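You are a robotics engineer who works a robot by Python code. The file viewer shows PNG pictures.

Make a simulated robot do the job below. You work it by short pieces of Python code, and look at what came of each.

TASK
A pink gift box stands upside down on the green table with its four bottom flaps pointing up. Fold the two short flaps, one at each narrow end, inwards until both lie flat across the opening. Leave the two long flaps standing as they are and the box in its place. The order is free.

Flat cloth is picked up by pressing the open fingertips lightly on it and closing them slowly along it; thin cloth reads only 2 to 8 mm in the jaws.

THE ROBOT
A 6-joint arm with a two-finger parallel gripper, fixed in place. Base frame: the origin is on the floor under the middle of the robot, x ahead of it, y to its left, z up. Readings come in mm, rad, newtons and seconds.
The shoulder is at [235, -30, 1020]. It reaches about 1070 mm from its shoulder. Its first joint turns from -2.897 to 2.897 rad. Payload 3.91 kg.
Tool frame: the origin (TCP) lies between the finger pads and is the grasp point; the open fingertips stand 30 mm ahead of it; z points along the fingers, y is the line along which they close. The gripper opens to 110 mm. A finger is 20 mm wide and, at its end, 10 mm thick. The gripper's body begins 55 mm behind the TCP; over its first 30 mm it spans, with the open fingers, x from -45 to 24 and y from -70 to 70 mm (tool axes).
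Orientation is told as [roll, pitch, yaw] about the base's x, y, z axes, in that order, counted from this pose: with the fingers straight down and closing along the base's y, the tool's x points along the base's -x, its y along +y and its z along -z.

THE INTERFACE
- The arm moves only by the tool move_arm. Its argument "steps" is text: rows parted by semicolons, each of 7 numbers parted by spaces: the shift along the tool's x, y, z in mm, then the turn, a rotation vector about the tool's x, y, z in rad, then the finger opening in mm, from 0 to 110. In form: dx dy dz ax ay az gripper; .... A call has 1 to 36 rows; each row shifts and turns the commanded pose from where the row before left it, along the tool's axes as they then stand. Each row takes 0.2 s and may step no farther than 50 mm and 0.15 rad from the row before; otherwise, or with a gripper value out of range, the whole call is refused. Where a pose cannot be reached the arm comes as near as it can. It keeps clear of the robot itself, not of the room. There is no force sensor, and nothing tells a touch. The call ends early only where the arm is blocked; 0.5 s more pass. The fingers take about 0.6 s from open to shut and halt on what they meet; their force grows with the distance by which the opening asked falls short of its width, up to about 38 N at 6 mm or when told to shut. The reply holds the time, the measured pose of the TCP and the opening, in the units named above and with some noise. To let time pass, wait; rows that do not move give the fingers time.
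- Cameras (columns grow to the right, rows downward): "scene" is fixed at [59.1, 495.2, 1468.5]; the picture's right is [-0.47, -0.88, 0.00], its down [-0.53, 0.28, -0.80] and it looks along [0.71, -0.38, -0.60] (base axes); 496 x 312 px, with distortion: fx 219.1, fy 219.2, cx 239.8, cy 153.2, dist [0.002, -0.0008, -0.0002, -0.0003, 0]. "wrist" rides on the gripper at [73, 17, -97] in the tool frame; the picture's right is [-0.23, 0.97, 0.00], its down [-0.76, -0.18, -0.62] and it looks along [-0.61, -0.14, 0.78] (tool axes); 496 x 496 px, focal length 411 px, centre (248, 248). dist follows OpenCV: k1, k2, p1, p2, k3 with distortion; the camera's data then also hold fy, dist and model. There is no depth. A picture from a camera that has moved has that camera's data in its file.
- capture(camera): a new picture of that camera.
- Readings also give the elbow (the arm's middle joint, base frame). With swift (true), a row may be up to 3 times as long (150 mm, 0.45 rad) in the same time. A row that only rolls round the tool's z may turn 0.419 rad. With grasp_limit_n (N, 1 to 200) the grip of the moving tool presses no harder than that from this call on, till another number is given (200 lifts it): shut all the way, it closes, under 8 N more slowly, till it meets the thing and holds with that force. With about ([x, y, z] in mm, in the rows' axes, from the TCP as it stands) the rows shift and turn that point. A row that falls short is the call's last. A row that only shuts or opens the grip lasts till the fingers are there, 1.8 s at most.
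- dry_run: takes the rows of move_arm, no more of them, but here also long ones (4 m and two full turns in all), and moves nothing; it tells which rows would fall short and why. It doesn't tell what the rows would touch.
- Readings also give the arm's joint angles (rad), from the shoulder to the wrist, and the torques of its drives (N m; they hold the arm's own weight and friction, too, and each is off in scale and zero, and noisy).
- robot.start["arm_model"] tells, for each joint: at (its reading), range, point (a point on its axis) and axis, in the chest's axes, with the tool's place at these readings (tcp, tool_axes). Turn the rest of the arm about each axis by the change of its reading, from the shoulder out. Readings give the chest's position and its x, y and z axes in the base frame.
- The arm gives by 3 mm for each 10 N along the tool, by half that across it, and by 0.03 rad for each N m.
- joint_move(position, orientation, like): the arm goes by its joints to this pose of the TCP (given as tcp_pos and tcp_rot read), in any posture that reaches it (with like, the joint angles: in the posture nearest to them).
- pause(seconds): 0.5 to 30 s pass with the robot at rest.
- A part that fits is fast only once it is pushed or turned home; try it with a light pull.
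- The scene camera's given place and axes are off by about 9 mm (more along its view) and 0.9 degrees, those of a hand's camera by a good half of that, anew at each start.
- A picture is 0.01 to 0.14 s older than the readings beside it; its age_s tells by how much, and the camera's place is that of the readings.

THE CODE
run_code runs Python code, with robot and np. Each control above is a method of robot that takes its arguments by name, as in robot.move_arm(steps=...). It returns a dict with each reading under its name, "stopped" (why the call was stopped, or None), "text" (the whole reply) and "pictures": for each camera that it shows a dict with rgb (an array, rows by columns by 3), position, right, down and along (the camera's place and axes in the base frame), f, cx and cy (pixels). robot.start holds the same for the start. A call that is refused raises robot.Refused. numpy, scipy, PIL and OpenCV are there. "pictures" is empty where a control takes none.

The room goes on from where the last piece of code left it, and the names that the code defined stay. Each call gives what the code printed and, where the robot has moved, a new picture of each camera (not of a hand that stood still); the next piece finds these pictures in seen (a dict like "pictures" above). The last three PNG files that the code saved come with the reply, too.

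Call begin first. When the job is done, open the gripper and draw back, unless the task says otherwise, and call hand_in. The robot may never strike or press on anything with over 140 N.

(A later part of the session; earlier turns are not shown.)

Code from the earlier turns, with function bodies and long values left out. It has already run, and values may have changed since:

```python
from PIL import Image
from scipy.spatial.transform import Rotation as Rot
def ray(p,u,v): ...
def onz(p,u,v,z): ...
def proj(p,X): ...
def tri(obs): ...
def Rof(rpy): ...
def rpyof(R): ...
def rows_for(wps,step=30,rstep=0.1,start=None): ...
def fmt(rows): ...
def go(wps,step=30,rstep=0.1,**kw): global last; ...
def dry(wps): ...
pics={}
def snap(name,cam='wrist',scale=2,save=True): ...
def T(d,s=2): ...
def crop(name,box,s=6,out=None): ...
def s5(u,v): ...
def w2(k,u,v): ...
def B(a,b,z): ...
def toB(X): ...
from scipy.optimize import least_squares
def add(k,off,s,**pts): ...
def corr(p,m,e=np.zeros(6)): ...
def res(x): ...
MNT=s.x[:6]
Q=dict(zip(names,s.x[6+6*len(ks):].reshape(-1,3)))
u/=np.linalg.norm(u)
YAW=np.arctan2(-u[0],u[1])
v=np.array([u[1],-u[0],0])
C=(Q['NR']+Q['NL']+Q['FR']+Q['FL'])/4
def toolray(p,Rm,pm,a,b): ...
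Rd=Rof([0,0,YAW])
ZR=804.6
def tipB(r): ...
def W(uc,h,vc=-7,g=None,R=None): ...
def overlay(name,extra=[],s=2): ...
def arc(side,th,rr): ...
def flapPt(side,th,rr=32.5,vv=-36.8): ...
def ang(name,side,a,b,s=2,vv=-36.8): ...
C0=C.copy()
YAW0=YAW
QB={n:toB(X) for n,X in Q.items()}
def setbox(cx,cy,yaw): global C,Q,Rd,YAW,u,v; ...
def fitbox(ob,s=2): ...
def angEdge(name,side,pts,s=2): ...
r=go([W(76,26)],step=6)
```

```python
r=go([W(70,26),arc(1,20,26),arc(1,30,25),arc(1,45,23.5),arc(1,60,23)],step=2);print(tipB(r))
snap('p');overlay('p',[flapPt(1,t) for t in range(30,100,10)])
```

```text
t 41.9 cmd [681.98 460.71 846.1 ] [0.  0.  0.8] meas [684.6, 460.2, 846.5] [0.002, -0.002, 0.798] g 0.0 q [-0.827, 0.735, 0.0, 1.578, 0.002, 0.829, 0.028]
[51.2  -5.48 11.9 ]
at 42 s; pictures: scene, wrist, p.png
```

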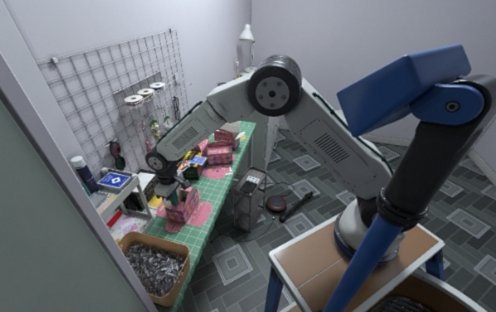

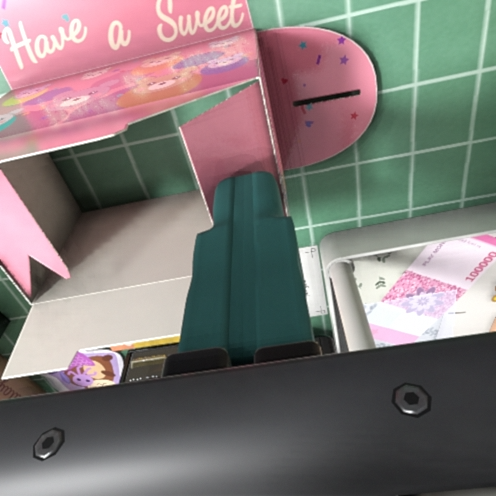

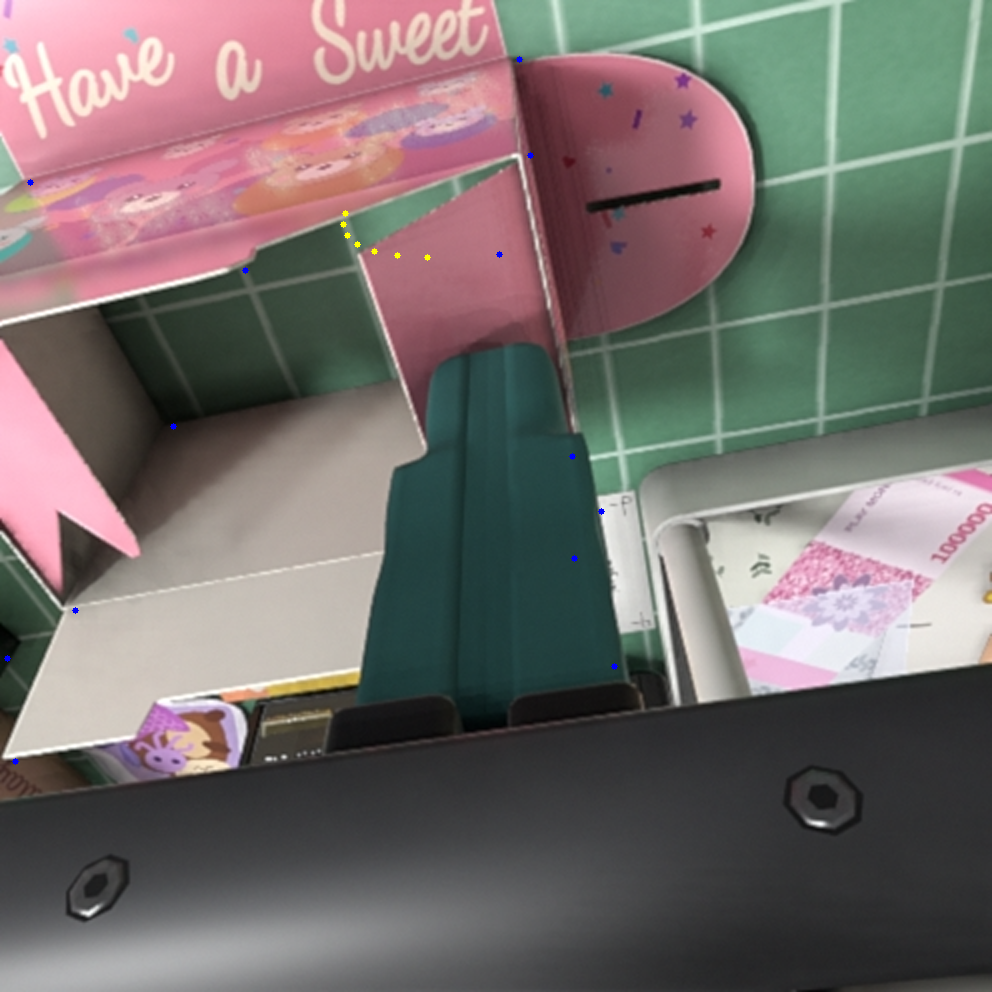

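```python
r=go([W(50,7),W(49,5),W(48,9),W(44,9),W(44,-1)],step=2);print(tipB(r))
snap('q');overlay('q',[flapPt(1,t) for t in range(30,130,10)])
```

```text
t 45.2 cmd [688.72 454.19 833.6 ] [0.  0.  0.8] meas [690.6, 454.3, 834.2] [0.002, -0.002, 0.798] g 0.0 q [-0.815, 0.752, 0.0, 1.578, 0.002, 0.81, 0.016]
[42.79 -5.55 -0.4 ]
at 45 s; pictures: scene, wrist, q.png
```

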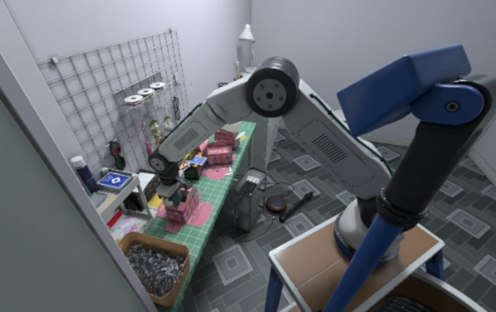

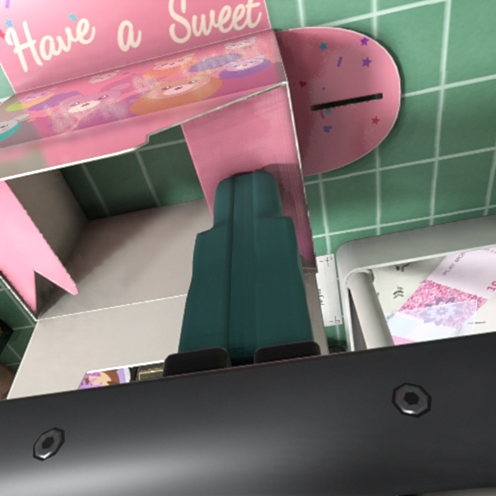

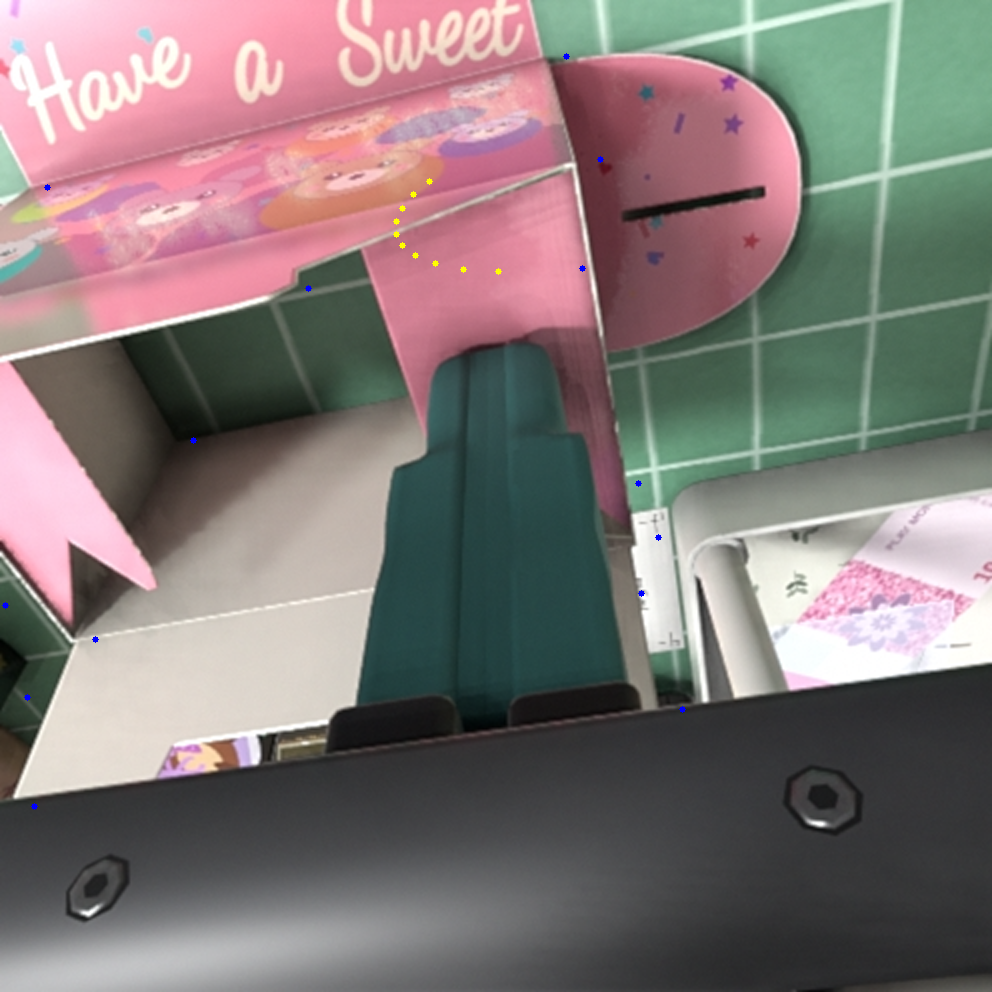

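```python
r=go([W(43,12),W(43,45)],step=5)
go([W(43,90,vc=-40)],step=20)
go([W(70,100,vc=-55,g=110)],step=20);robot.pause(seconds=1);snap('r1',scale=2)
go([W(-70,100,vc=-55)],step=30);robot.pause(seconds=.5);snap('r2',scale=2)
crop('r1',(20,60,290,320),4);crop('r2',(230,40,496,300),4)
```

```text
t 47.5 cmd [689.44 453.49 879.6 ] [0.  0.  0.8] meas [691.2, 453.1, 881.1] [0.002, -0.002, 0.798] g 0.0 q [-0.813, 0.688, 0.0, 1.571, 0.002, 0.883, 0.014]
t 48.5 cmd [666.51 429.77 924.6 ] [0.  0.  0.8] meas [667.9, 429.0, 925.3] [0.002, -0.004, 0.798] g 0.0 q [-0.813, 0.564, 0.0, 1.665, 0.002, 0.909, 0.014]
t 49.6 cmd [636.67 437.75 934.6 ] [0.  0.  0.8] meas [638.8, 436.9, 935.7] [0.002, -0.003, 0.796] g 109.7 q [-0.857, 0.524, 0.0, 1.707, -0.002, 0.906, 0.059]
t 52.0 cmd [737.32 340.44 934.6 ] [0.  0.  0.8] meas [738.6, 337.6, 935.0] [0.003, -0.003, 0.796] g 109.7 q [-0.63, 0.541, 0.0, 1.684, 0.003, 0.915, -0.169]
at 53 s; pictures: scene, wrist, r2.png, r1_c.png, r2_c.png
```

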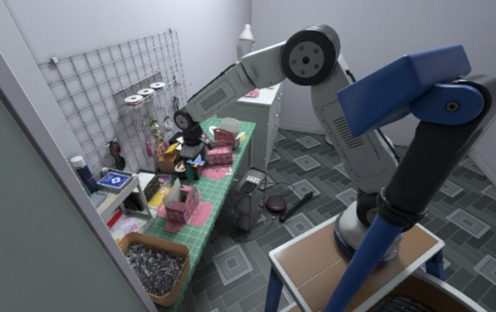

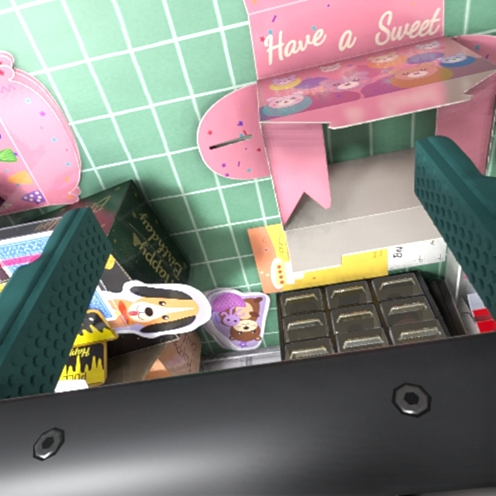

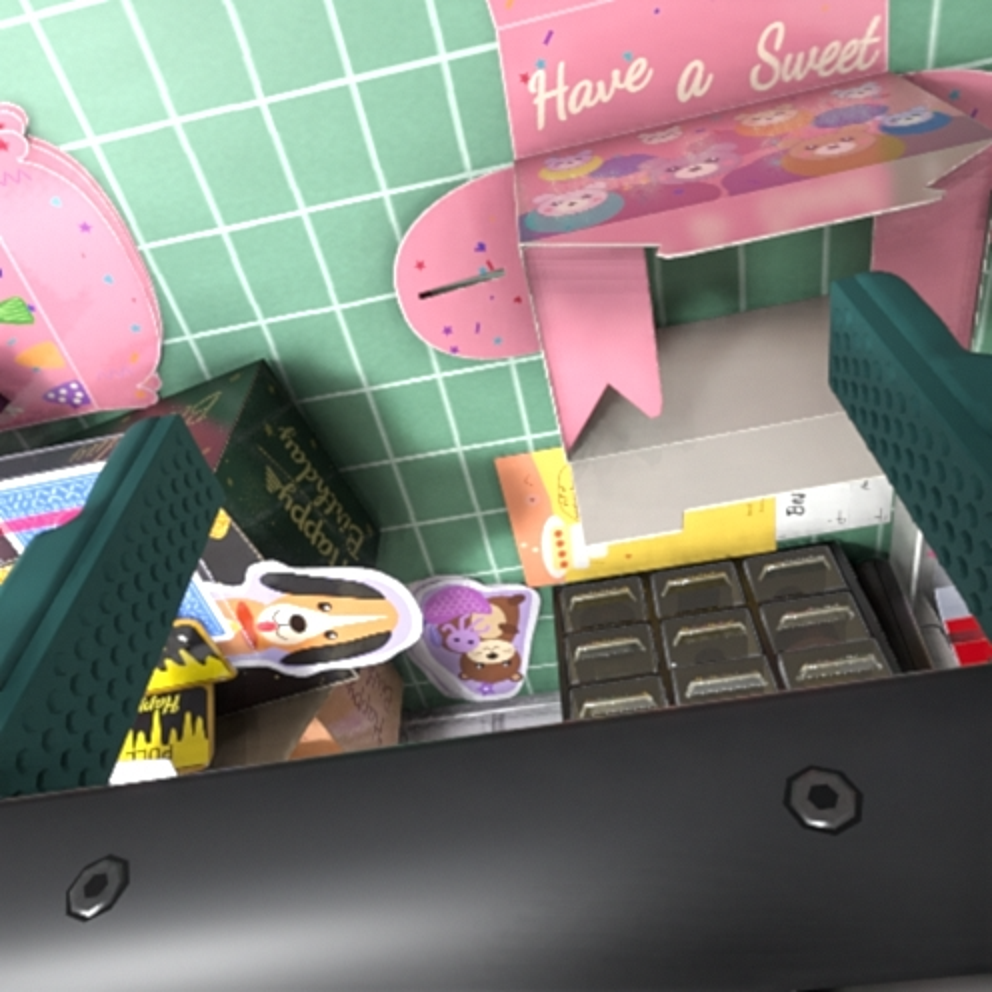

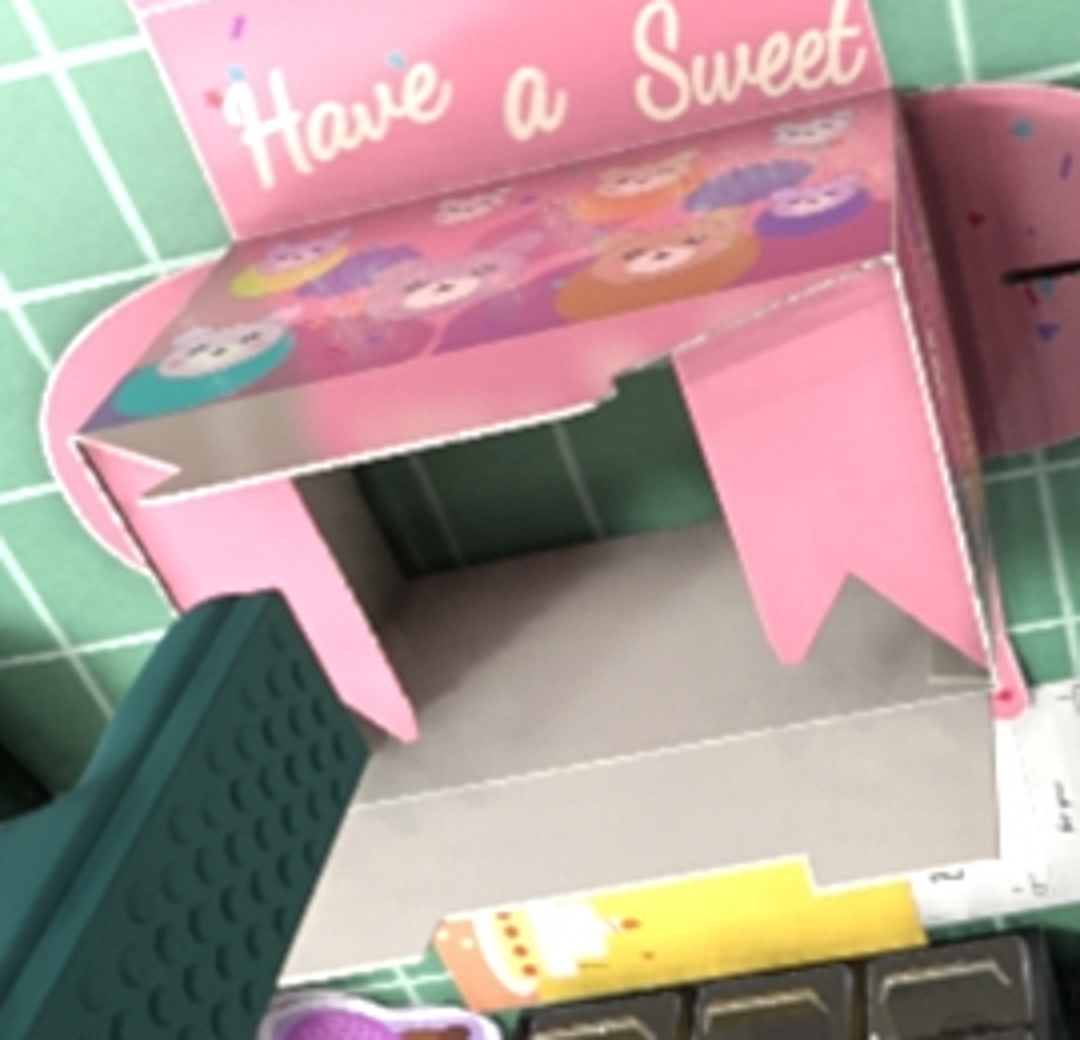

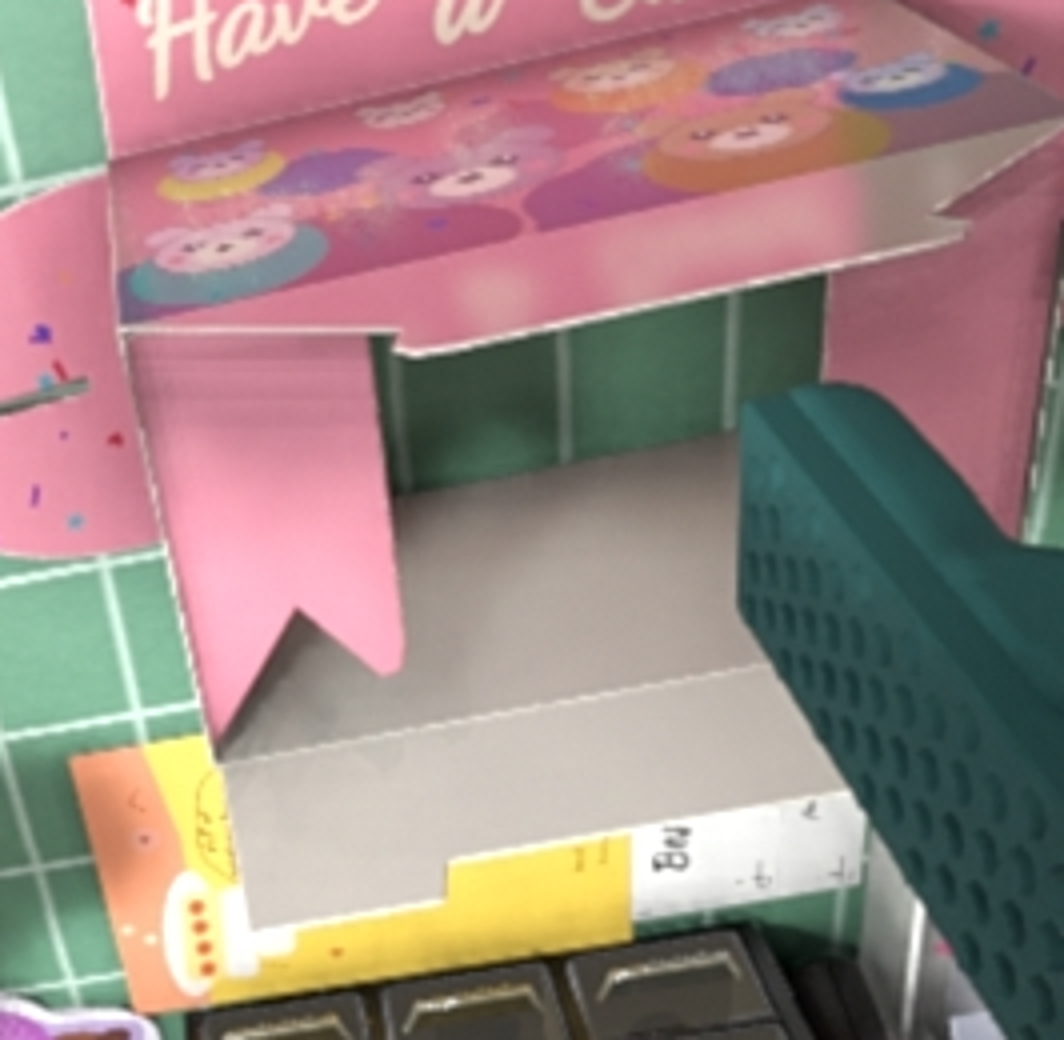

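```python
VA=lambda: W(-75,130,vc=-45,R=Rot.from_rotvec(v*0.25).as_matrix()@Rd)
VB=lambda: W(45,130,vc=-45,R=Rot.from_rotvec(-v*0.25).as_matrix()@Rd)
print(VA()[1][:,2]@u, VB()[1][:,2]@u)
```

```text
0.24740395925452296 -0.24740395925452296
at 53 s; pictures: none, as the robot has not moved
```

```python
def views(tag):
    go([VA()],step=25);robot.pause(seconds=.5);snap(tag+'A',save=False)
    go([VB()],step=25);robot.pause(seconds=.5);snap(tag+'B',save=False)
    out=[]
    for k in 'AB':
        c=proj(corr(pics[tag+k],MNT),B(0,0,800));o=(int(c[0])-125,int(c[1])-110)
        crop(tag+k,(o[0],o[1],o[0]+250,o[1]+220),5);out.append(o)
    print(out);return out
offs=views('s')
```

```text
t 53.5 cmd [753.2  339.   963.67] [0.25 0.   0.8 ] meas [754.5, 338.9, 964.0] [0.251, 0.001, 0.797] g 109.7 q [-0.539, 0.564, 0.0, 1.585, 0.278, 1.075, -0.401]
t 55.7 cmd [656.26 432.72 963.67] [-0.25  0.    0.8 ] meas [658.1, 430.6, 964.9] [-0.251, -0.001, 0.795] g 109.7 q [-0.911, 0.522, 0.0, 1.648, -0.295, 1.019, 0.276]
[(195, 11), (128, 31)]
at 56 s; pictures: scene, wrist, sA_c.png, sB_c.png
```

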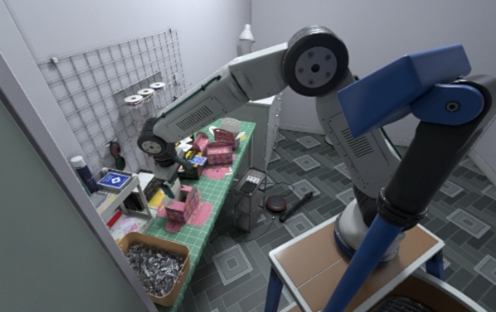

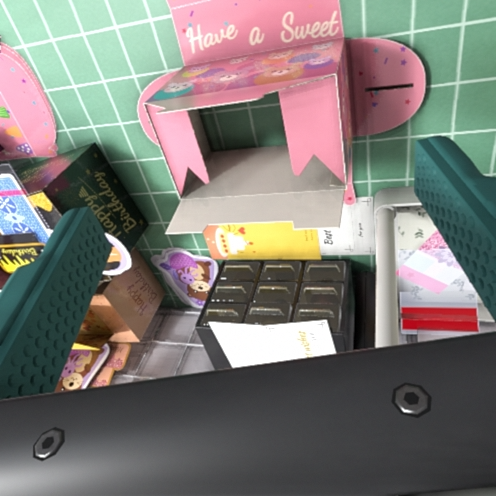

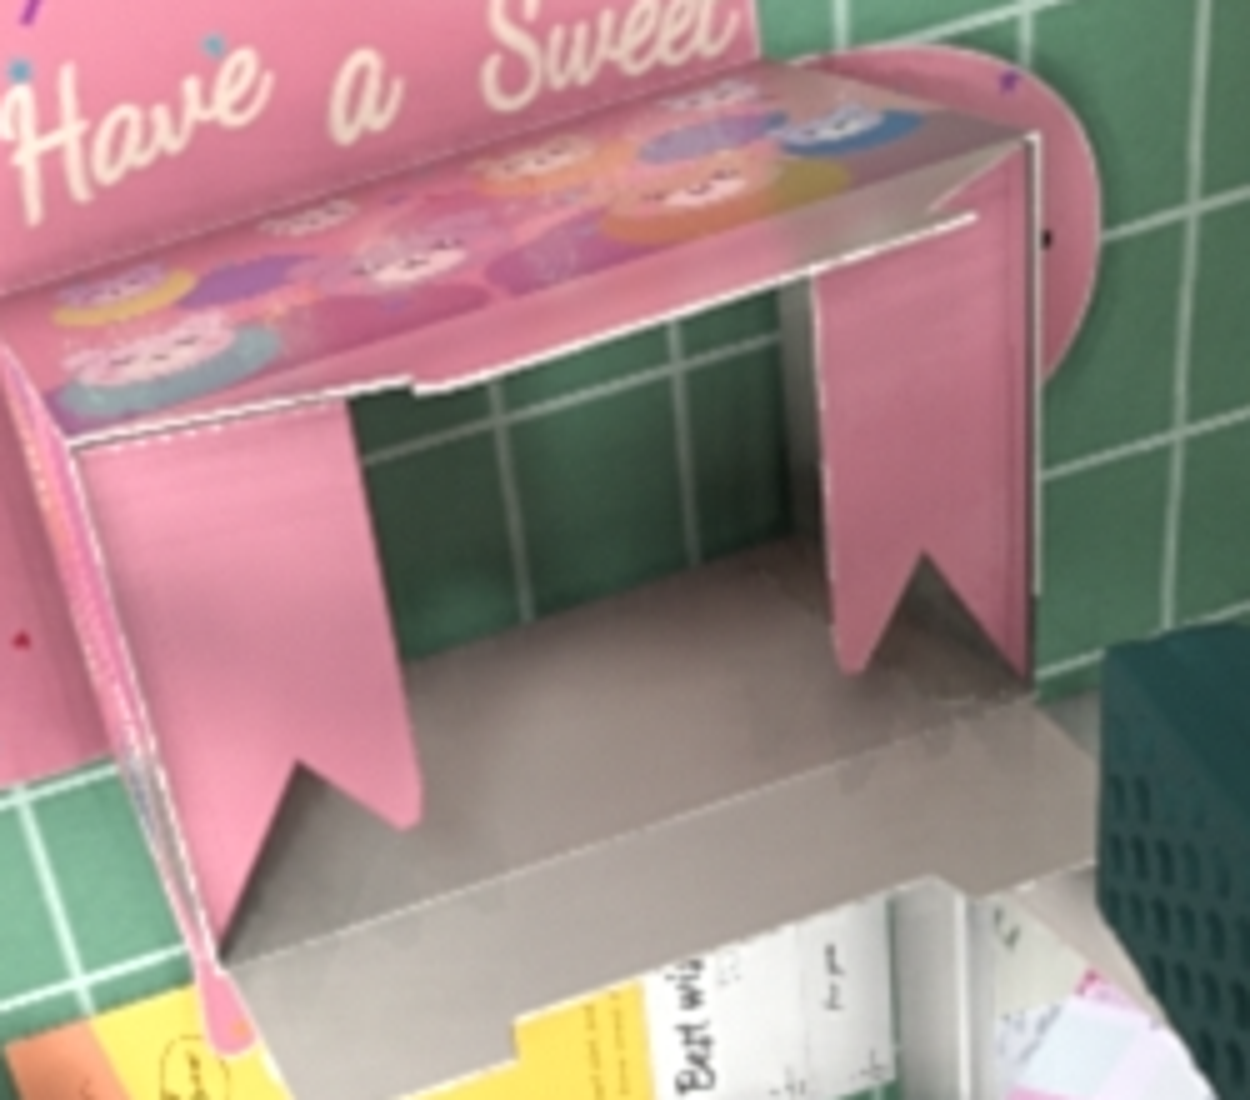

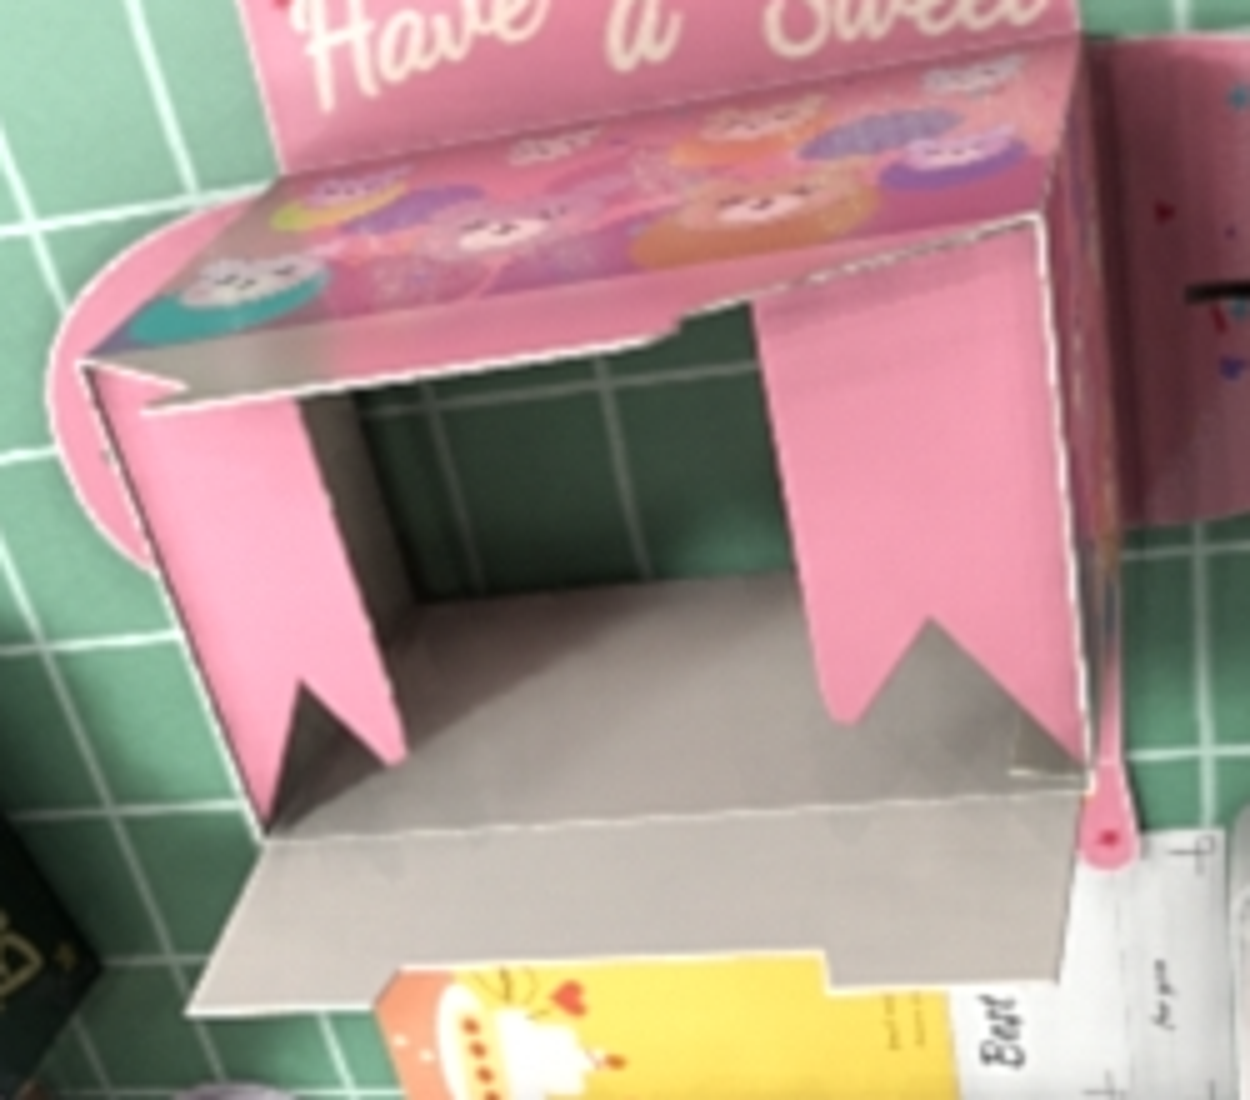

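```python
def measure(tag,offs,A,Bv,s=5):
    out={}
    cams=[corr(pics[tag+k],MNT) for k in 'AB']
    for n in A:
        X,e=tri([(cams[i],offs[i][0]+d[n][0]/s,offs[i][1]+d[n][1]/s) for i,d in enumerate([A,Bv])]);out[n]=X
    c=np.mean([out[n] for n in ['NL','NR','FL','FR']],0)
    uu=out['NR']-out['NL']+out['FR']-out['FL'];uu[2]=0;uu/=np.linalg.norm(uu)
    setbox(c[0],c[1],np.arctan2(-uu[0],uu[1]))
    print('shift',(C-C0)@u,(C-C0)@v,'turn',np.degrees(YAW-YAW0))
    for n in out: print(n,toB(out[n]))
    for sd in 'LR':
        h=toB((out['N'+sd]*0.25+out['F'+sd]*0.75))
        for n in ['s'+sd+'k','s'+sd+'f']:
            x=toB(out[n]);print(n,'angle from upright',np.degrees(np.arctan2(abs(x[0]-h[0]),x[2]-h[2])).round(1),'dz',(x[2]-h[2]).round(1))
        a=toB(out['s'+sd+'k']);b=toB(out['s'+sd+'f']);print(' notch to tip',np.degrees(np.arctan2(abs(b[0]-a[0]),b[2]-a[2])).round(1))
    return out
o=measure('s',offs,dict(NL=(70,443),NR=(1035,134),FL=(222,968),FR=(1032,695),sLk=(298,760),sLf=(410,828),sRk=(924,550),sRf=(850,674)),
 dict(NL=(83,361),NR=(1038,216),FL=(266,840),FR=(1090,790),sLk=(302,680),sLf=(398,766),sRk=(931,617),sRf=(843,724)))
```

```text
shift 1.3061271951424178 2.440348942014069 turn -0.7978218646466569
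NL [-65.09 -39.25 801.89]
NR [ 64.81 -39.56 801.79]
FL [-64.65  39.25 802.57]
FR [ 64.93  39.56 801.87]
sLk [-47.04   9.9  805.46]
sLf [-34.38  23.48 809.08]
sRk [ 46.53   9.49 804.62]
sRf [ 33.02  22.85 807.78]
sLk angle from upright 80.2 dz 3.1
sLf angle from upright 77.6 dz 6.7
 notch to tip 74.0
sRk angle from upright 81.4 dz 2.8
sRf angle from upright 79.5 dz 5.9
 notch to tip 76.8
at 56 s; pictures: none, as the robot has not moved
```

```python
def press(side,h,tag,uc=35):
    r=go([W(side*uc,25,g=0)],step=15)
    r=go([W(side*uc,10)],step=5);e=tipB(r);du=side*uc-e[0];print('pre',e)
    r=go([W(side*uc+du,h)],step=1.5);robot.pause(seconds=1);print('pressed',tipB(r))
    snap(tag,save=False)
    go([W(side*uc+du,25)],step=6)
go([W(0,80,g=0)],step=25);robot.pause(seconds=.5)
press(-1,-4.5,'tL');press(1,-4.5,'tR')
go([W(20,90,vc=-25)],step=25)
go([W(0,110,vc=-40,g=110)],step=25)
Image.fromarray(np.hstack([pics['tL']['rgb'],pics['tR']['rgb']])).resize((1488,744),Image.BICUBIC).save('t.png')
offs=views('t')
```

```text
t 57.6 cmd [725.19 421.62 914.6 ] [-0.    0.    0.79] meas [729.8, 420.5, 914.2] [0.004, 0.0, 0.793] g 0.0 q [-0.738, 0.654, 0.0, 1.536, 0.005, 0.953, -0.056]
t 59.6 cmd [750.12 397.05 859.6 ] [0.   0.   0.79] meas [752.4, 394.3, 859.6] [0.004, 0.0, 0.793] g 0.0 q [-0.686, 0.726, 0.0, 1.555, 0.005, 0.862, -0.108]
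t 60.5 cmd [750.12 397.05 844.6 ] [0.   0.   0.79] meas [751.0, 396.3, 844.4] [0.004, 0.0, 0.793] g 0.0 q [-0.689, 0.749, 0.0, 1.555, 0.005, 0.84, -0.105]
pre [-36.04  -6.92   9.8 ]
t 62.9 cmd [749.38 397.78 830.1 ] [0.   0.   0.79] meas [751.2, 396.7, 831.4] [0.004, 0.0, 0.793] g 0.0 q [-0.691, 0.768, 0.0, 1.559, 0.005, 0.817, -0.103]
pressed [-35.9   -6.49  -3.2 ]
t 65.3 cmd [749.38 397.78 859.6 ] [0.   0.   0.79] meas [750.2, 396.2, 861.0] [0.004, 0.0, 0.793] g 0.0 q [-0.689, 0.726, 0.0, 1.555, 0.005, 0.862, -0.103]
t 66.6 cmd [700.27 446.19 859.6 ] [0.   0.   0.79] meas [701.0, 446.4, 860.0] [0.002, 0.0, 0.793] g 0.0 q [-0.796, 0.721, 0.0, 1.564, 0.003, 0.859, 0.002]
t 67.6 cmd [700.27 446.19 844.6 ] [0.   0.   0.79] meas [702.0, 443.8, 845.5] [0.004, 0.0, 0.793] g 0.0 q [-0.794, 0.742, 0.0, 1.567, 0.005, 0.834, 0.0]
pre [32.21 -7.49 10.9 ]
t 70.0 cmd [698.28 448.16 830.1 ] [0.   0.   0.79] meas [700.5, 445.5, 831.6] [0.004, 0.0, 0.793] g 0.0 q [-0.798, 0.759, 0.0, 1.573, 0.005, 0.812, 0.003]
pressed [34.47 -7.33 -3.  ]
t 72.3 cmd [698.28 448.16 859.6 ] [0.   0.   0.79] meas [698.7, 447.5, 860.9] [0.004, 0.0, 0.793] g 0.0 q [-0.798, 0.719, 0.0, 1.564, 0.005, 0.86, 0.003]
t 73.3 cmd [698.31 422.84 924.6 ] [0.   0.   0.79] meas [698.7, 423.0, 927.0] [0.004, -0.001, 0.793] g 0.0 q [-0.773, 0.6, 0.0, 1.6, 0.005, 0.942, -0.021]
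t 74.3 cmd [702.02 398.12 944.6 ] [0.   0.   0.79] meas [705.0, 399.0, 947.8] [0.003, -0.001, 0.791] g 110.0 q [-0.738, 0.55, 0.0, 1.63, 0.007, 0.96, -0.058]
t 75.5 cmd [757.21 336.7  963.67] [0.25 0.   0.79] meas [759.3, 337.7, 966.2] [0.252, -0.004, 0.791] g 110.0 q [-0.534, 0.565, 0.0, 1.573, 0.276, 1.08, -0.396]
t 77.5 cmd [661.18 431.36 963.67] [-0.25  0.    0.79] meas [661.3, 432.9, 964.8] [-0.252, -0.005, 0.788] g 110.0 q [-0.906, 0.527, 0.0, 1.639, -0.295, 1.021, 0.278]
[(192, 7), (121, 31)]
at 78 s; pictures: scene, wrist, t.png, tA_c.png, tB_c.png
```

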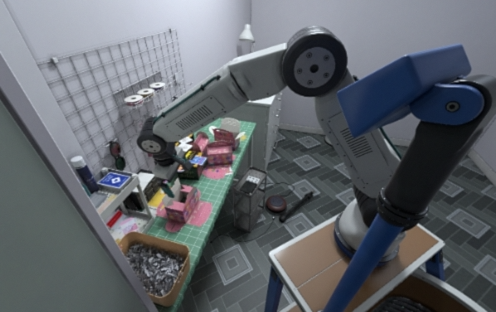

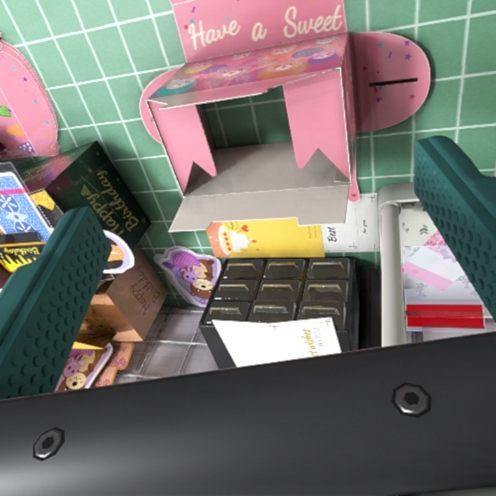

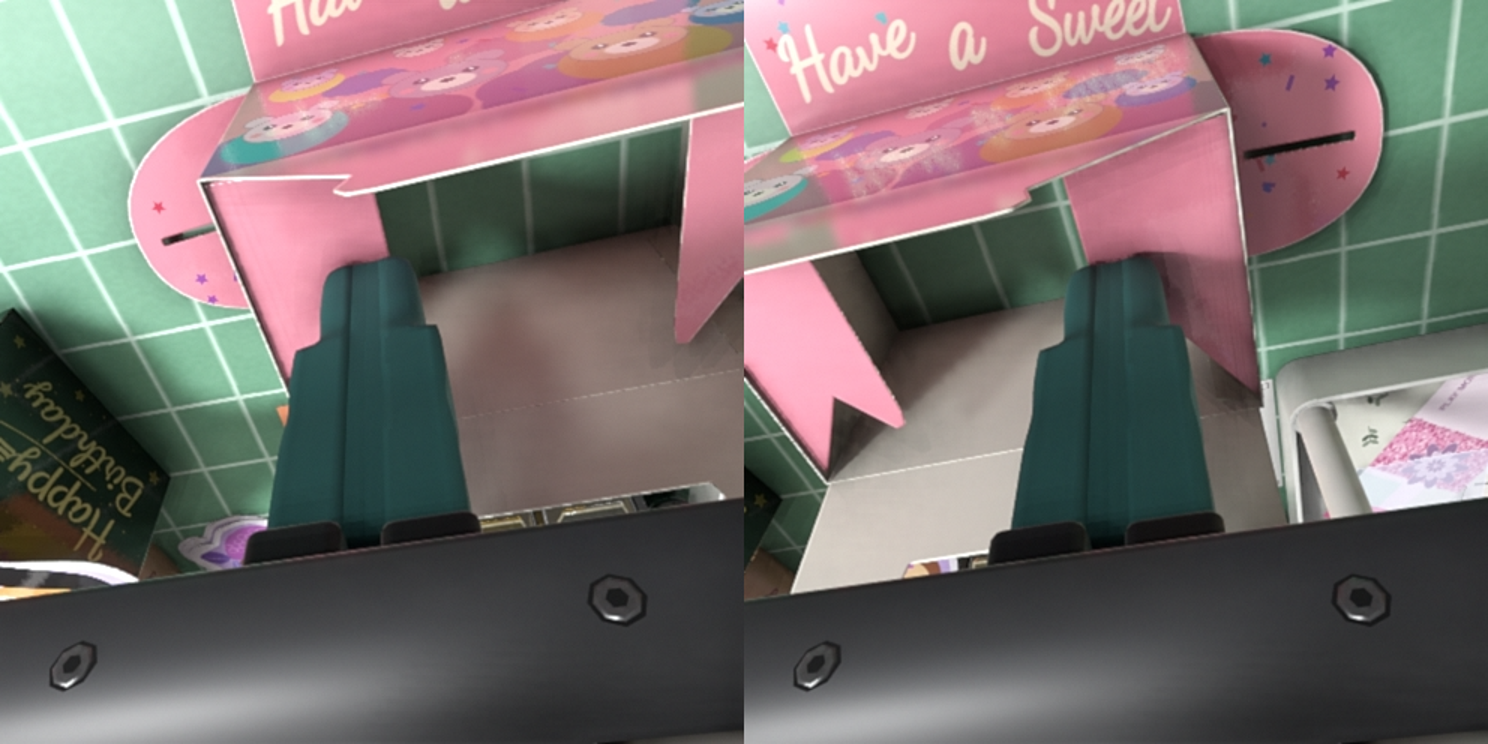

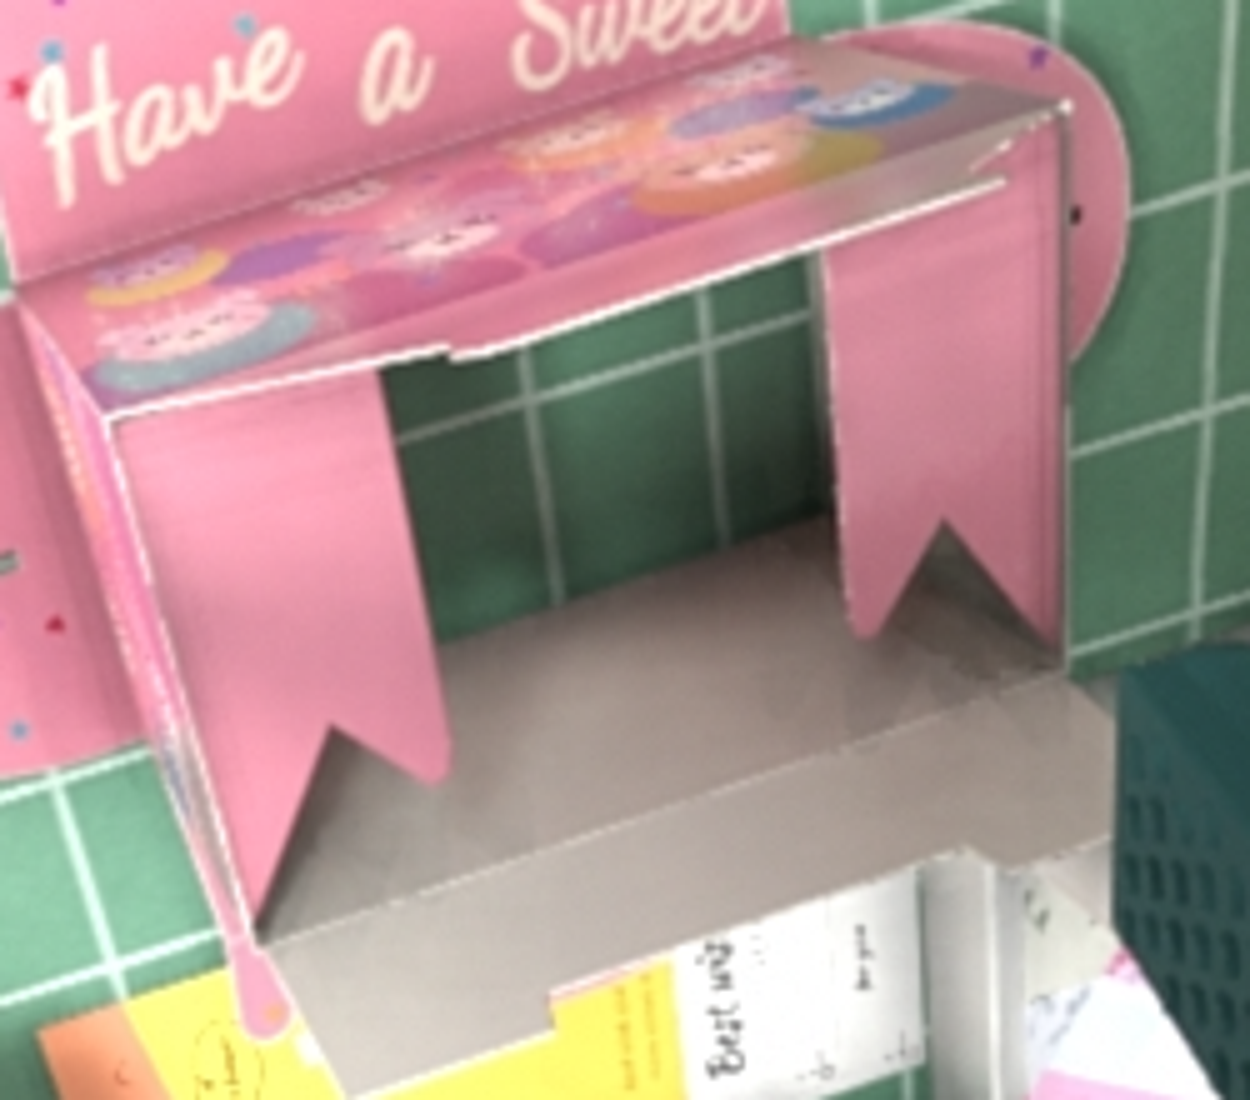

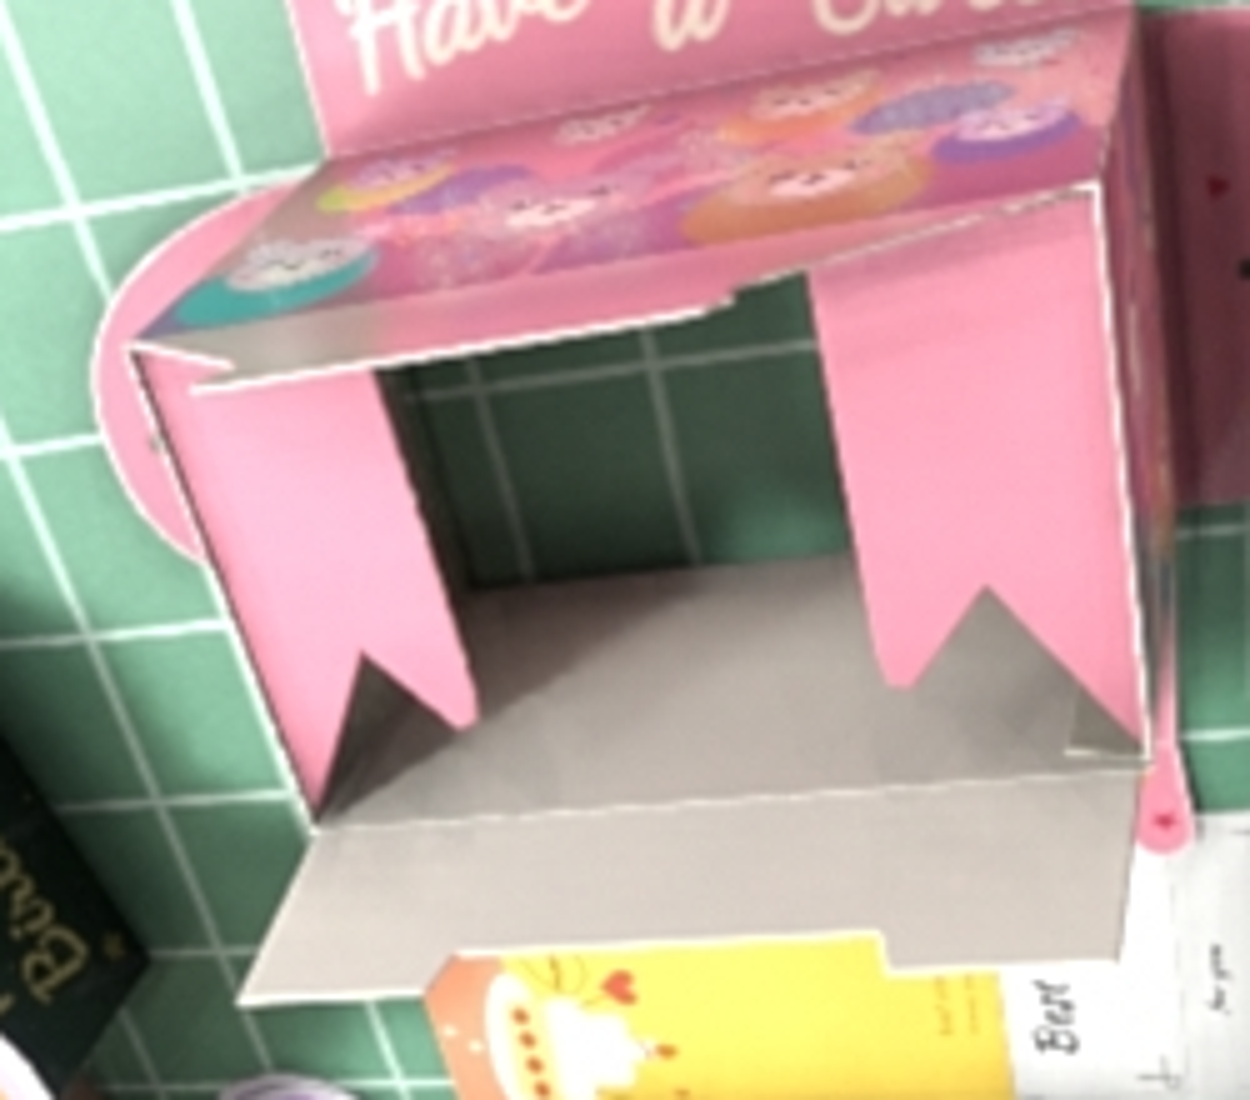

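```python
o=measure('t',offs,dict(NL=(106,418),NR=(1067,103),FL=(260,946),FR=(1066,672),sLk=(332,724),sLf=(437,784),sRk=(944,519),sRf=(865,637)),
 dict(NL=(131,346),NR=(1096,186),FL=(316,828),FR=(1147,768),sLk=(363,652),sLf=(466,727),sRk=(987,585),sRf=(898,688)))
```

```text
shift 2.3556449584662924 4.1617262248689935 turn -0.5623578770097521
NL [-66.03 -39.8  796.97]
NR [ 66.11 -40.05 798.05]
FL [-65.72  39.8  798.35]
FR [ 65.65  40.05 798.69]
sLk [-47.07   9.79 797.73]
sLf [-34.17  23.69 798.5 ]
sRk [ 46.9    9.77 797.93]
sRf [ 32.87  22.92 799.79]
sLk angle from upright 90.8 dz -0.3
sLf angle from upright 89.1 dz 0.5
 notch to tip 86.6
sRk angle from upright 91.8 dz -0.6
sRf angle from upright 87.8 dz 1.3
 notch to tip 82.5
at 78 s; pictures: none, as the robot has not moved
```

```python
setbox(*(C0[:2]+u[:2]*1.5+v[:2]*1.0),YAW0-0.008)
go([W(0,80,g=0)],step=25);robot.pause(seconds=.5)
press(-1,-6,'uL');press(1,-6.5,'uR')
go([W(20,90,vc=-25)],step=25)
go([W(0,110,vc=-40,g=110)],step=25)
robot.pause(seconds=10)
offs=views('u')
```

```text
t 79.6 cmd [724.06 420.7  914.6 ] [-0.   0.   0.8] meas [726.6, 419.3, 913.4] [0.001, 0.001, 0.798] g 0.2 q [-0.74, 0.649, 0.0, 1.546, 0.003, 0.948, -0.058]
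t 81.7 cmd [749.14 396.28 859.6 ] [0.  0.  0.8] meas [748.8, 394.8, 861.8] [0.001, 0.003, 0.798] g 0.2 q [-0.689, 0.721, 0.0, 1.56, 0.003, 0.86, -0.11]
t 82.7 cmd [749.14 396.28 844.6 ] [0.  0.  0.8] meas [750.7, 394.4, 845.9] [0.001, 0.001, 0.798] g 0.2 q [-0.688, 0.742, 0.0, 1.564, 0.003, 0.836, -0.11]
pre [-37.4   -7.28  11.3 ]
t 85.1 cmd [747.41 397.96 828.6 ] [0.  0.  0.8] meas [748.8, 397.4, 828.6] [0.001, 0.001, 0.798] g 0.2 q [-0.693, 0.768, 0.0, 1.566, 0.003, 0.81, -0.106]
pressed [-33.95  -6.46  -6.  ]
t 87.7 cmd [747.41 397.96 859.6 ] [0.  0.  0.8] meas [749.0, 398.1, 859.3] [0.001, 0.001, 0.798] g 0.2 q [-0.693, 0.724, 0.0, 1.559, 0.002, 0.859, -0.106]
t 89.2 cmd [698.99 445.13 859.6 ] [0.  0.  0.8] meas [701.0, 443.6, 861.5] [0.001, 0.001, 0.798] g 0.2 q [-0.794, 0.714, 0.0, 1.574, 0.002, 0.853, -0.003]
t 90.2 cmd [698.99 445.13 844.6 ] [0.  0.  0.8] meas [700.4, 445.4, 845.0] [0.001, 0.003, 0.798] g 0.2 q [-0.794, 0.737, 0.0, 1.574, 0.002, 0.833, -0.005]
pre [34.22 -5.91 10.4 ]
t 93.0 cmd [698.43 445.67 828.1 ] [0.  0.  0.8] meas [700.3, 445.4, 828.1] [0.001, 0.001, 0.798] g 0.2 q [-0.796, 0.761, 0.0, 1.578, 0.003, 0.803, -0.003]
pressed [34.29 -5.92 -6.5 ]
t 95.6 cmd [698.43 445.67 859.6 ] [0.  0.  0.8] meas [699.1, 445.6, 859.5] [0.001, 0.001, 0.798] g 0.2 q [-0.796, 0.717, 0.0, 1.573, 0.002, 0.852, -0.002]
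t 96.5 cmd [697.18 421.76 924.6 ] [0.  0.  0.8] meas [699.1, 420.8, 925.0] [0.001, 0.001, 0.798] g 0.2 q [-0.771, 0.597, 0.0, 1.609, 0.003, 0.934, -0.028]
t 97.5 cmd [701.04 397.06 944.6 ] [0.  0.  0.8] meas [700.9, 395.8, 945.2] [0.003, -0.001, 0.798] g 109.3 q [-0.738, 0.543, 0.0, 1.648, 0.005, 0.949, -0.061]
t 108.8 cmd [756.59 335.97 963.67] [0.25 0.   0.8 ] meas [757.9, 334.7, 964.3] [0.249, 0.0, 0.798] g 109.3 q [-0.534, 0.564, 0.0, 1.58, 0.274, 1.082, -0.403]
t 110.8 cmd [660.   430.06 963.67] [-0.25  0.    0.8 ] meas [662.1, 429.3, 965.0] [-0.248, 0.001, 0.797] g 109.3 q [-0.902, 0.524, 0.0, 1.646, -0.291, 1.019, 0.264]
[(192, 11), (125, 30)]
at 111 s; pictures: scene, wrist, uA_c.png, uB_c.png
```

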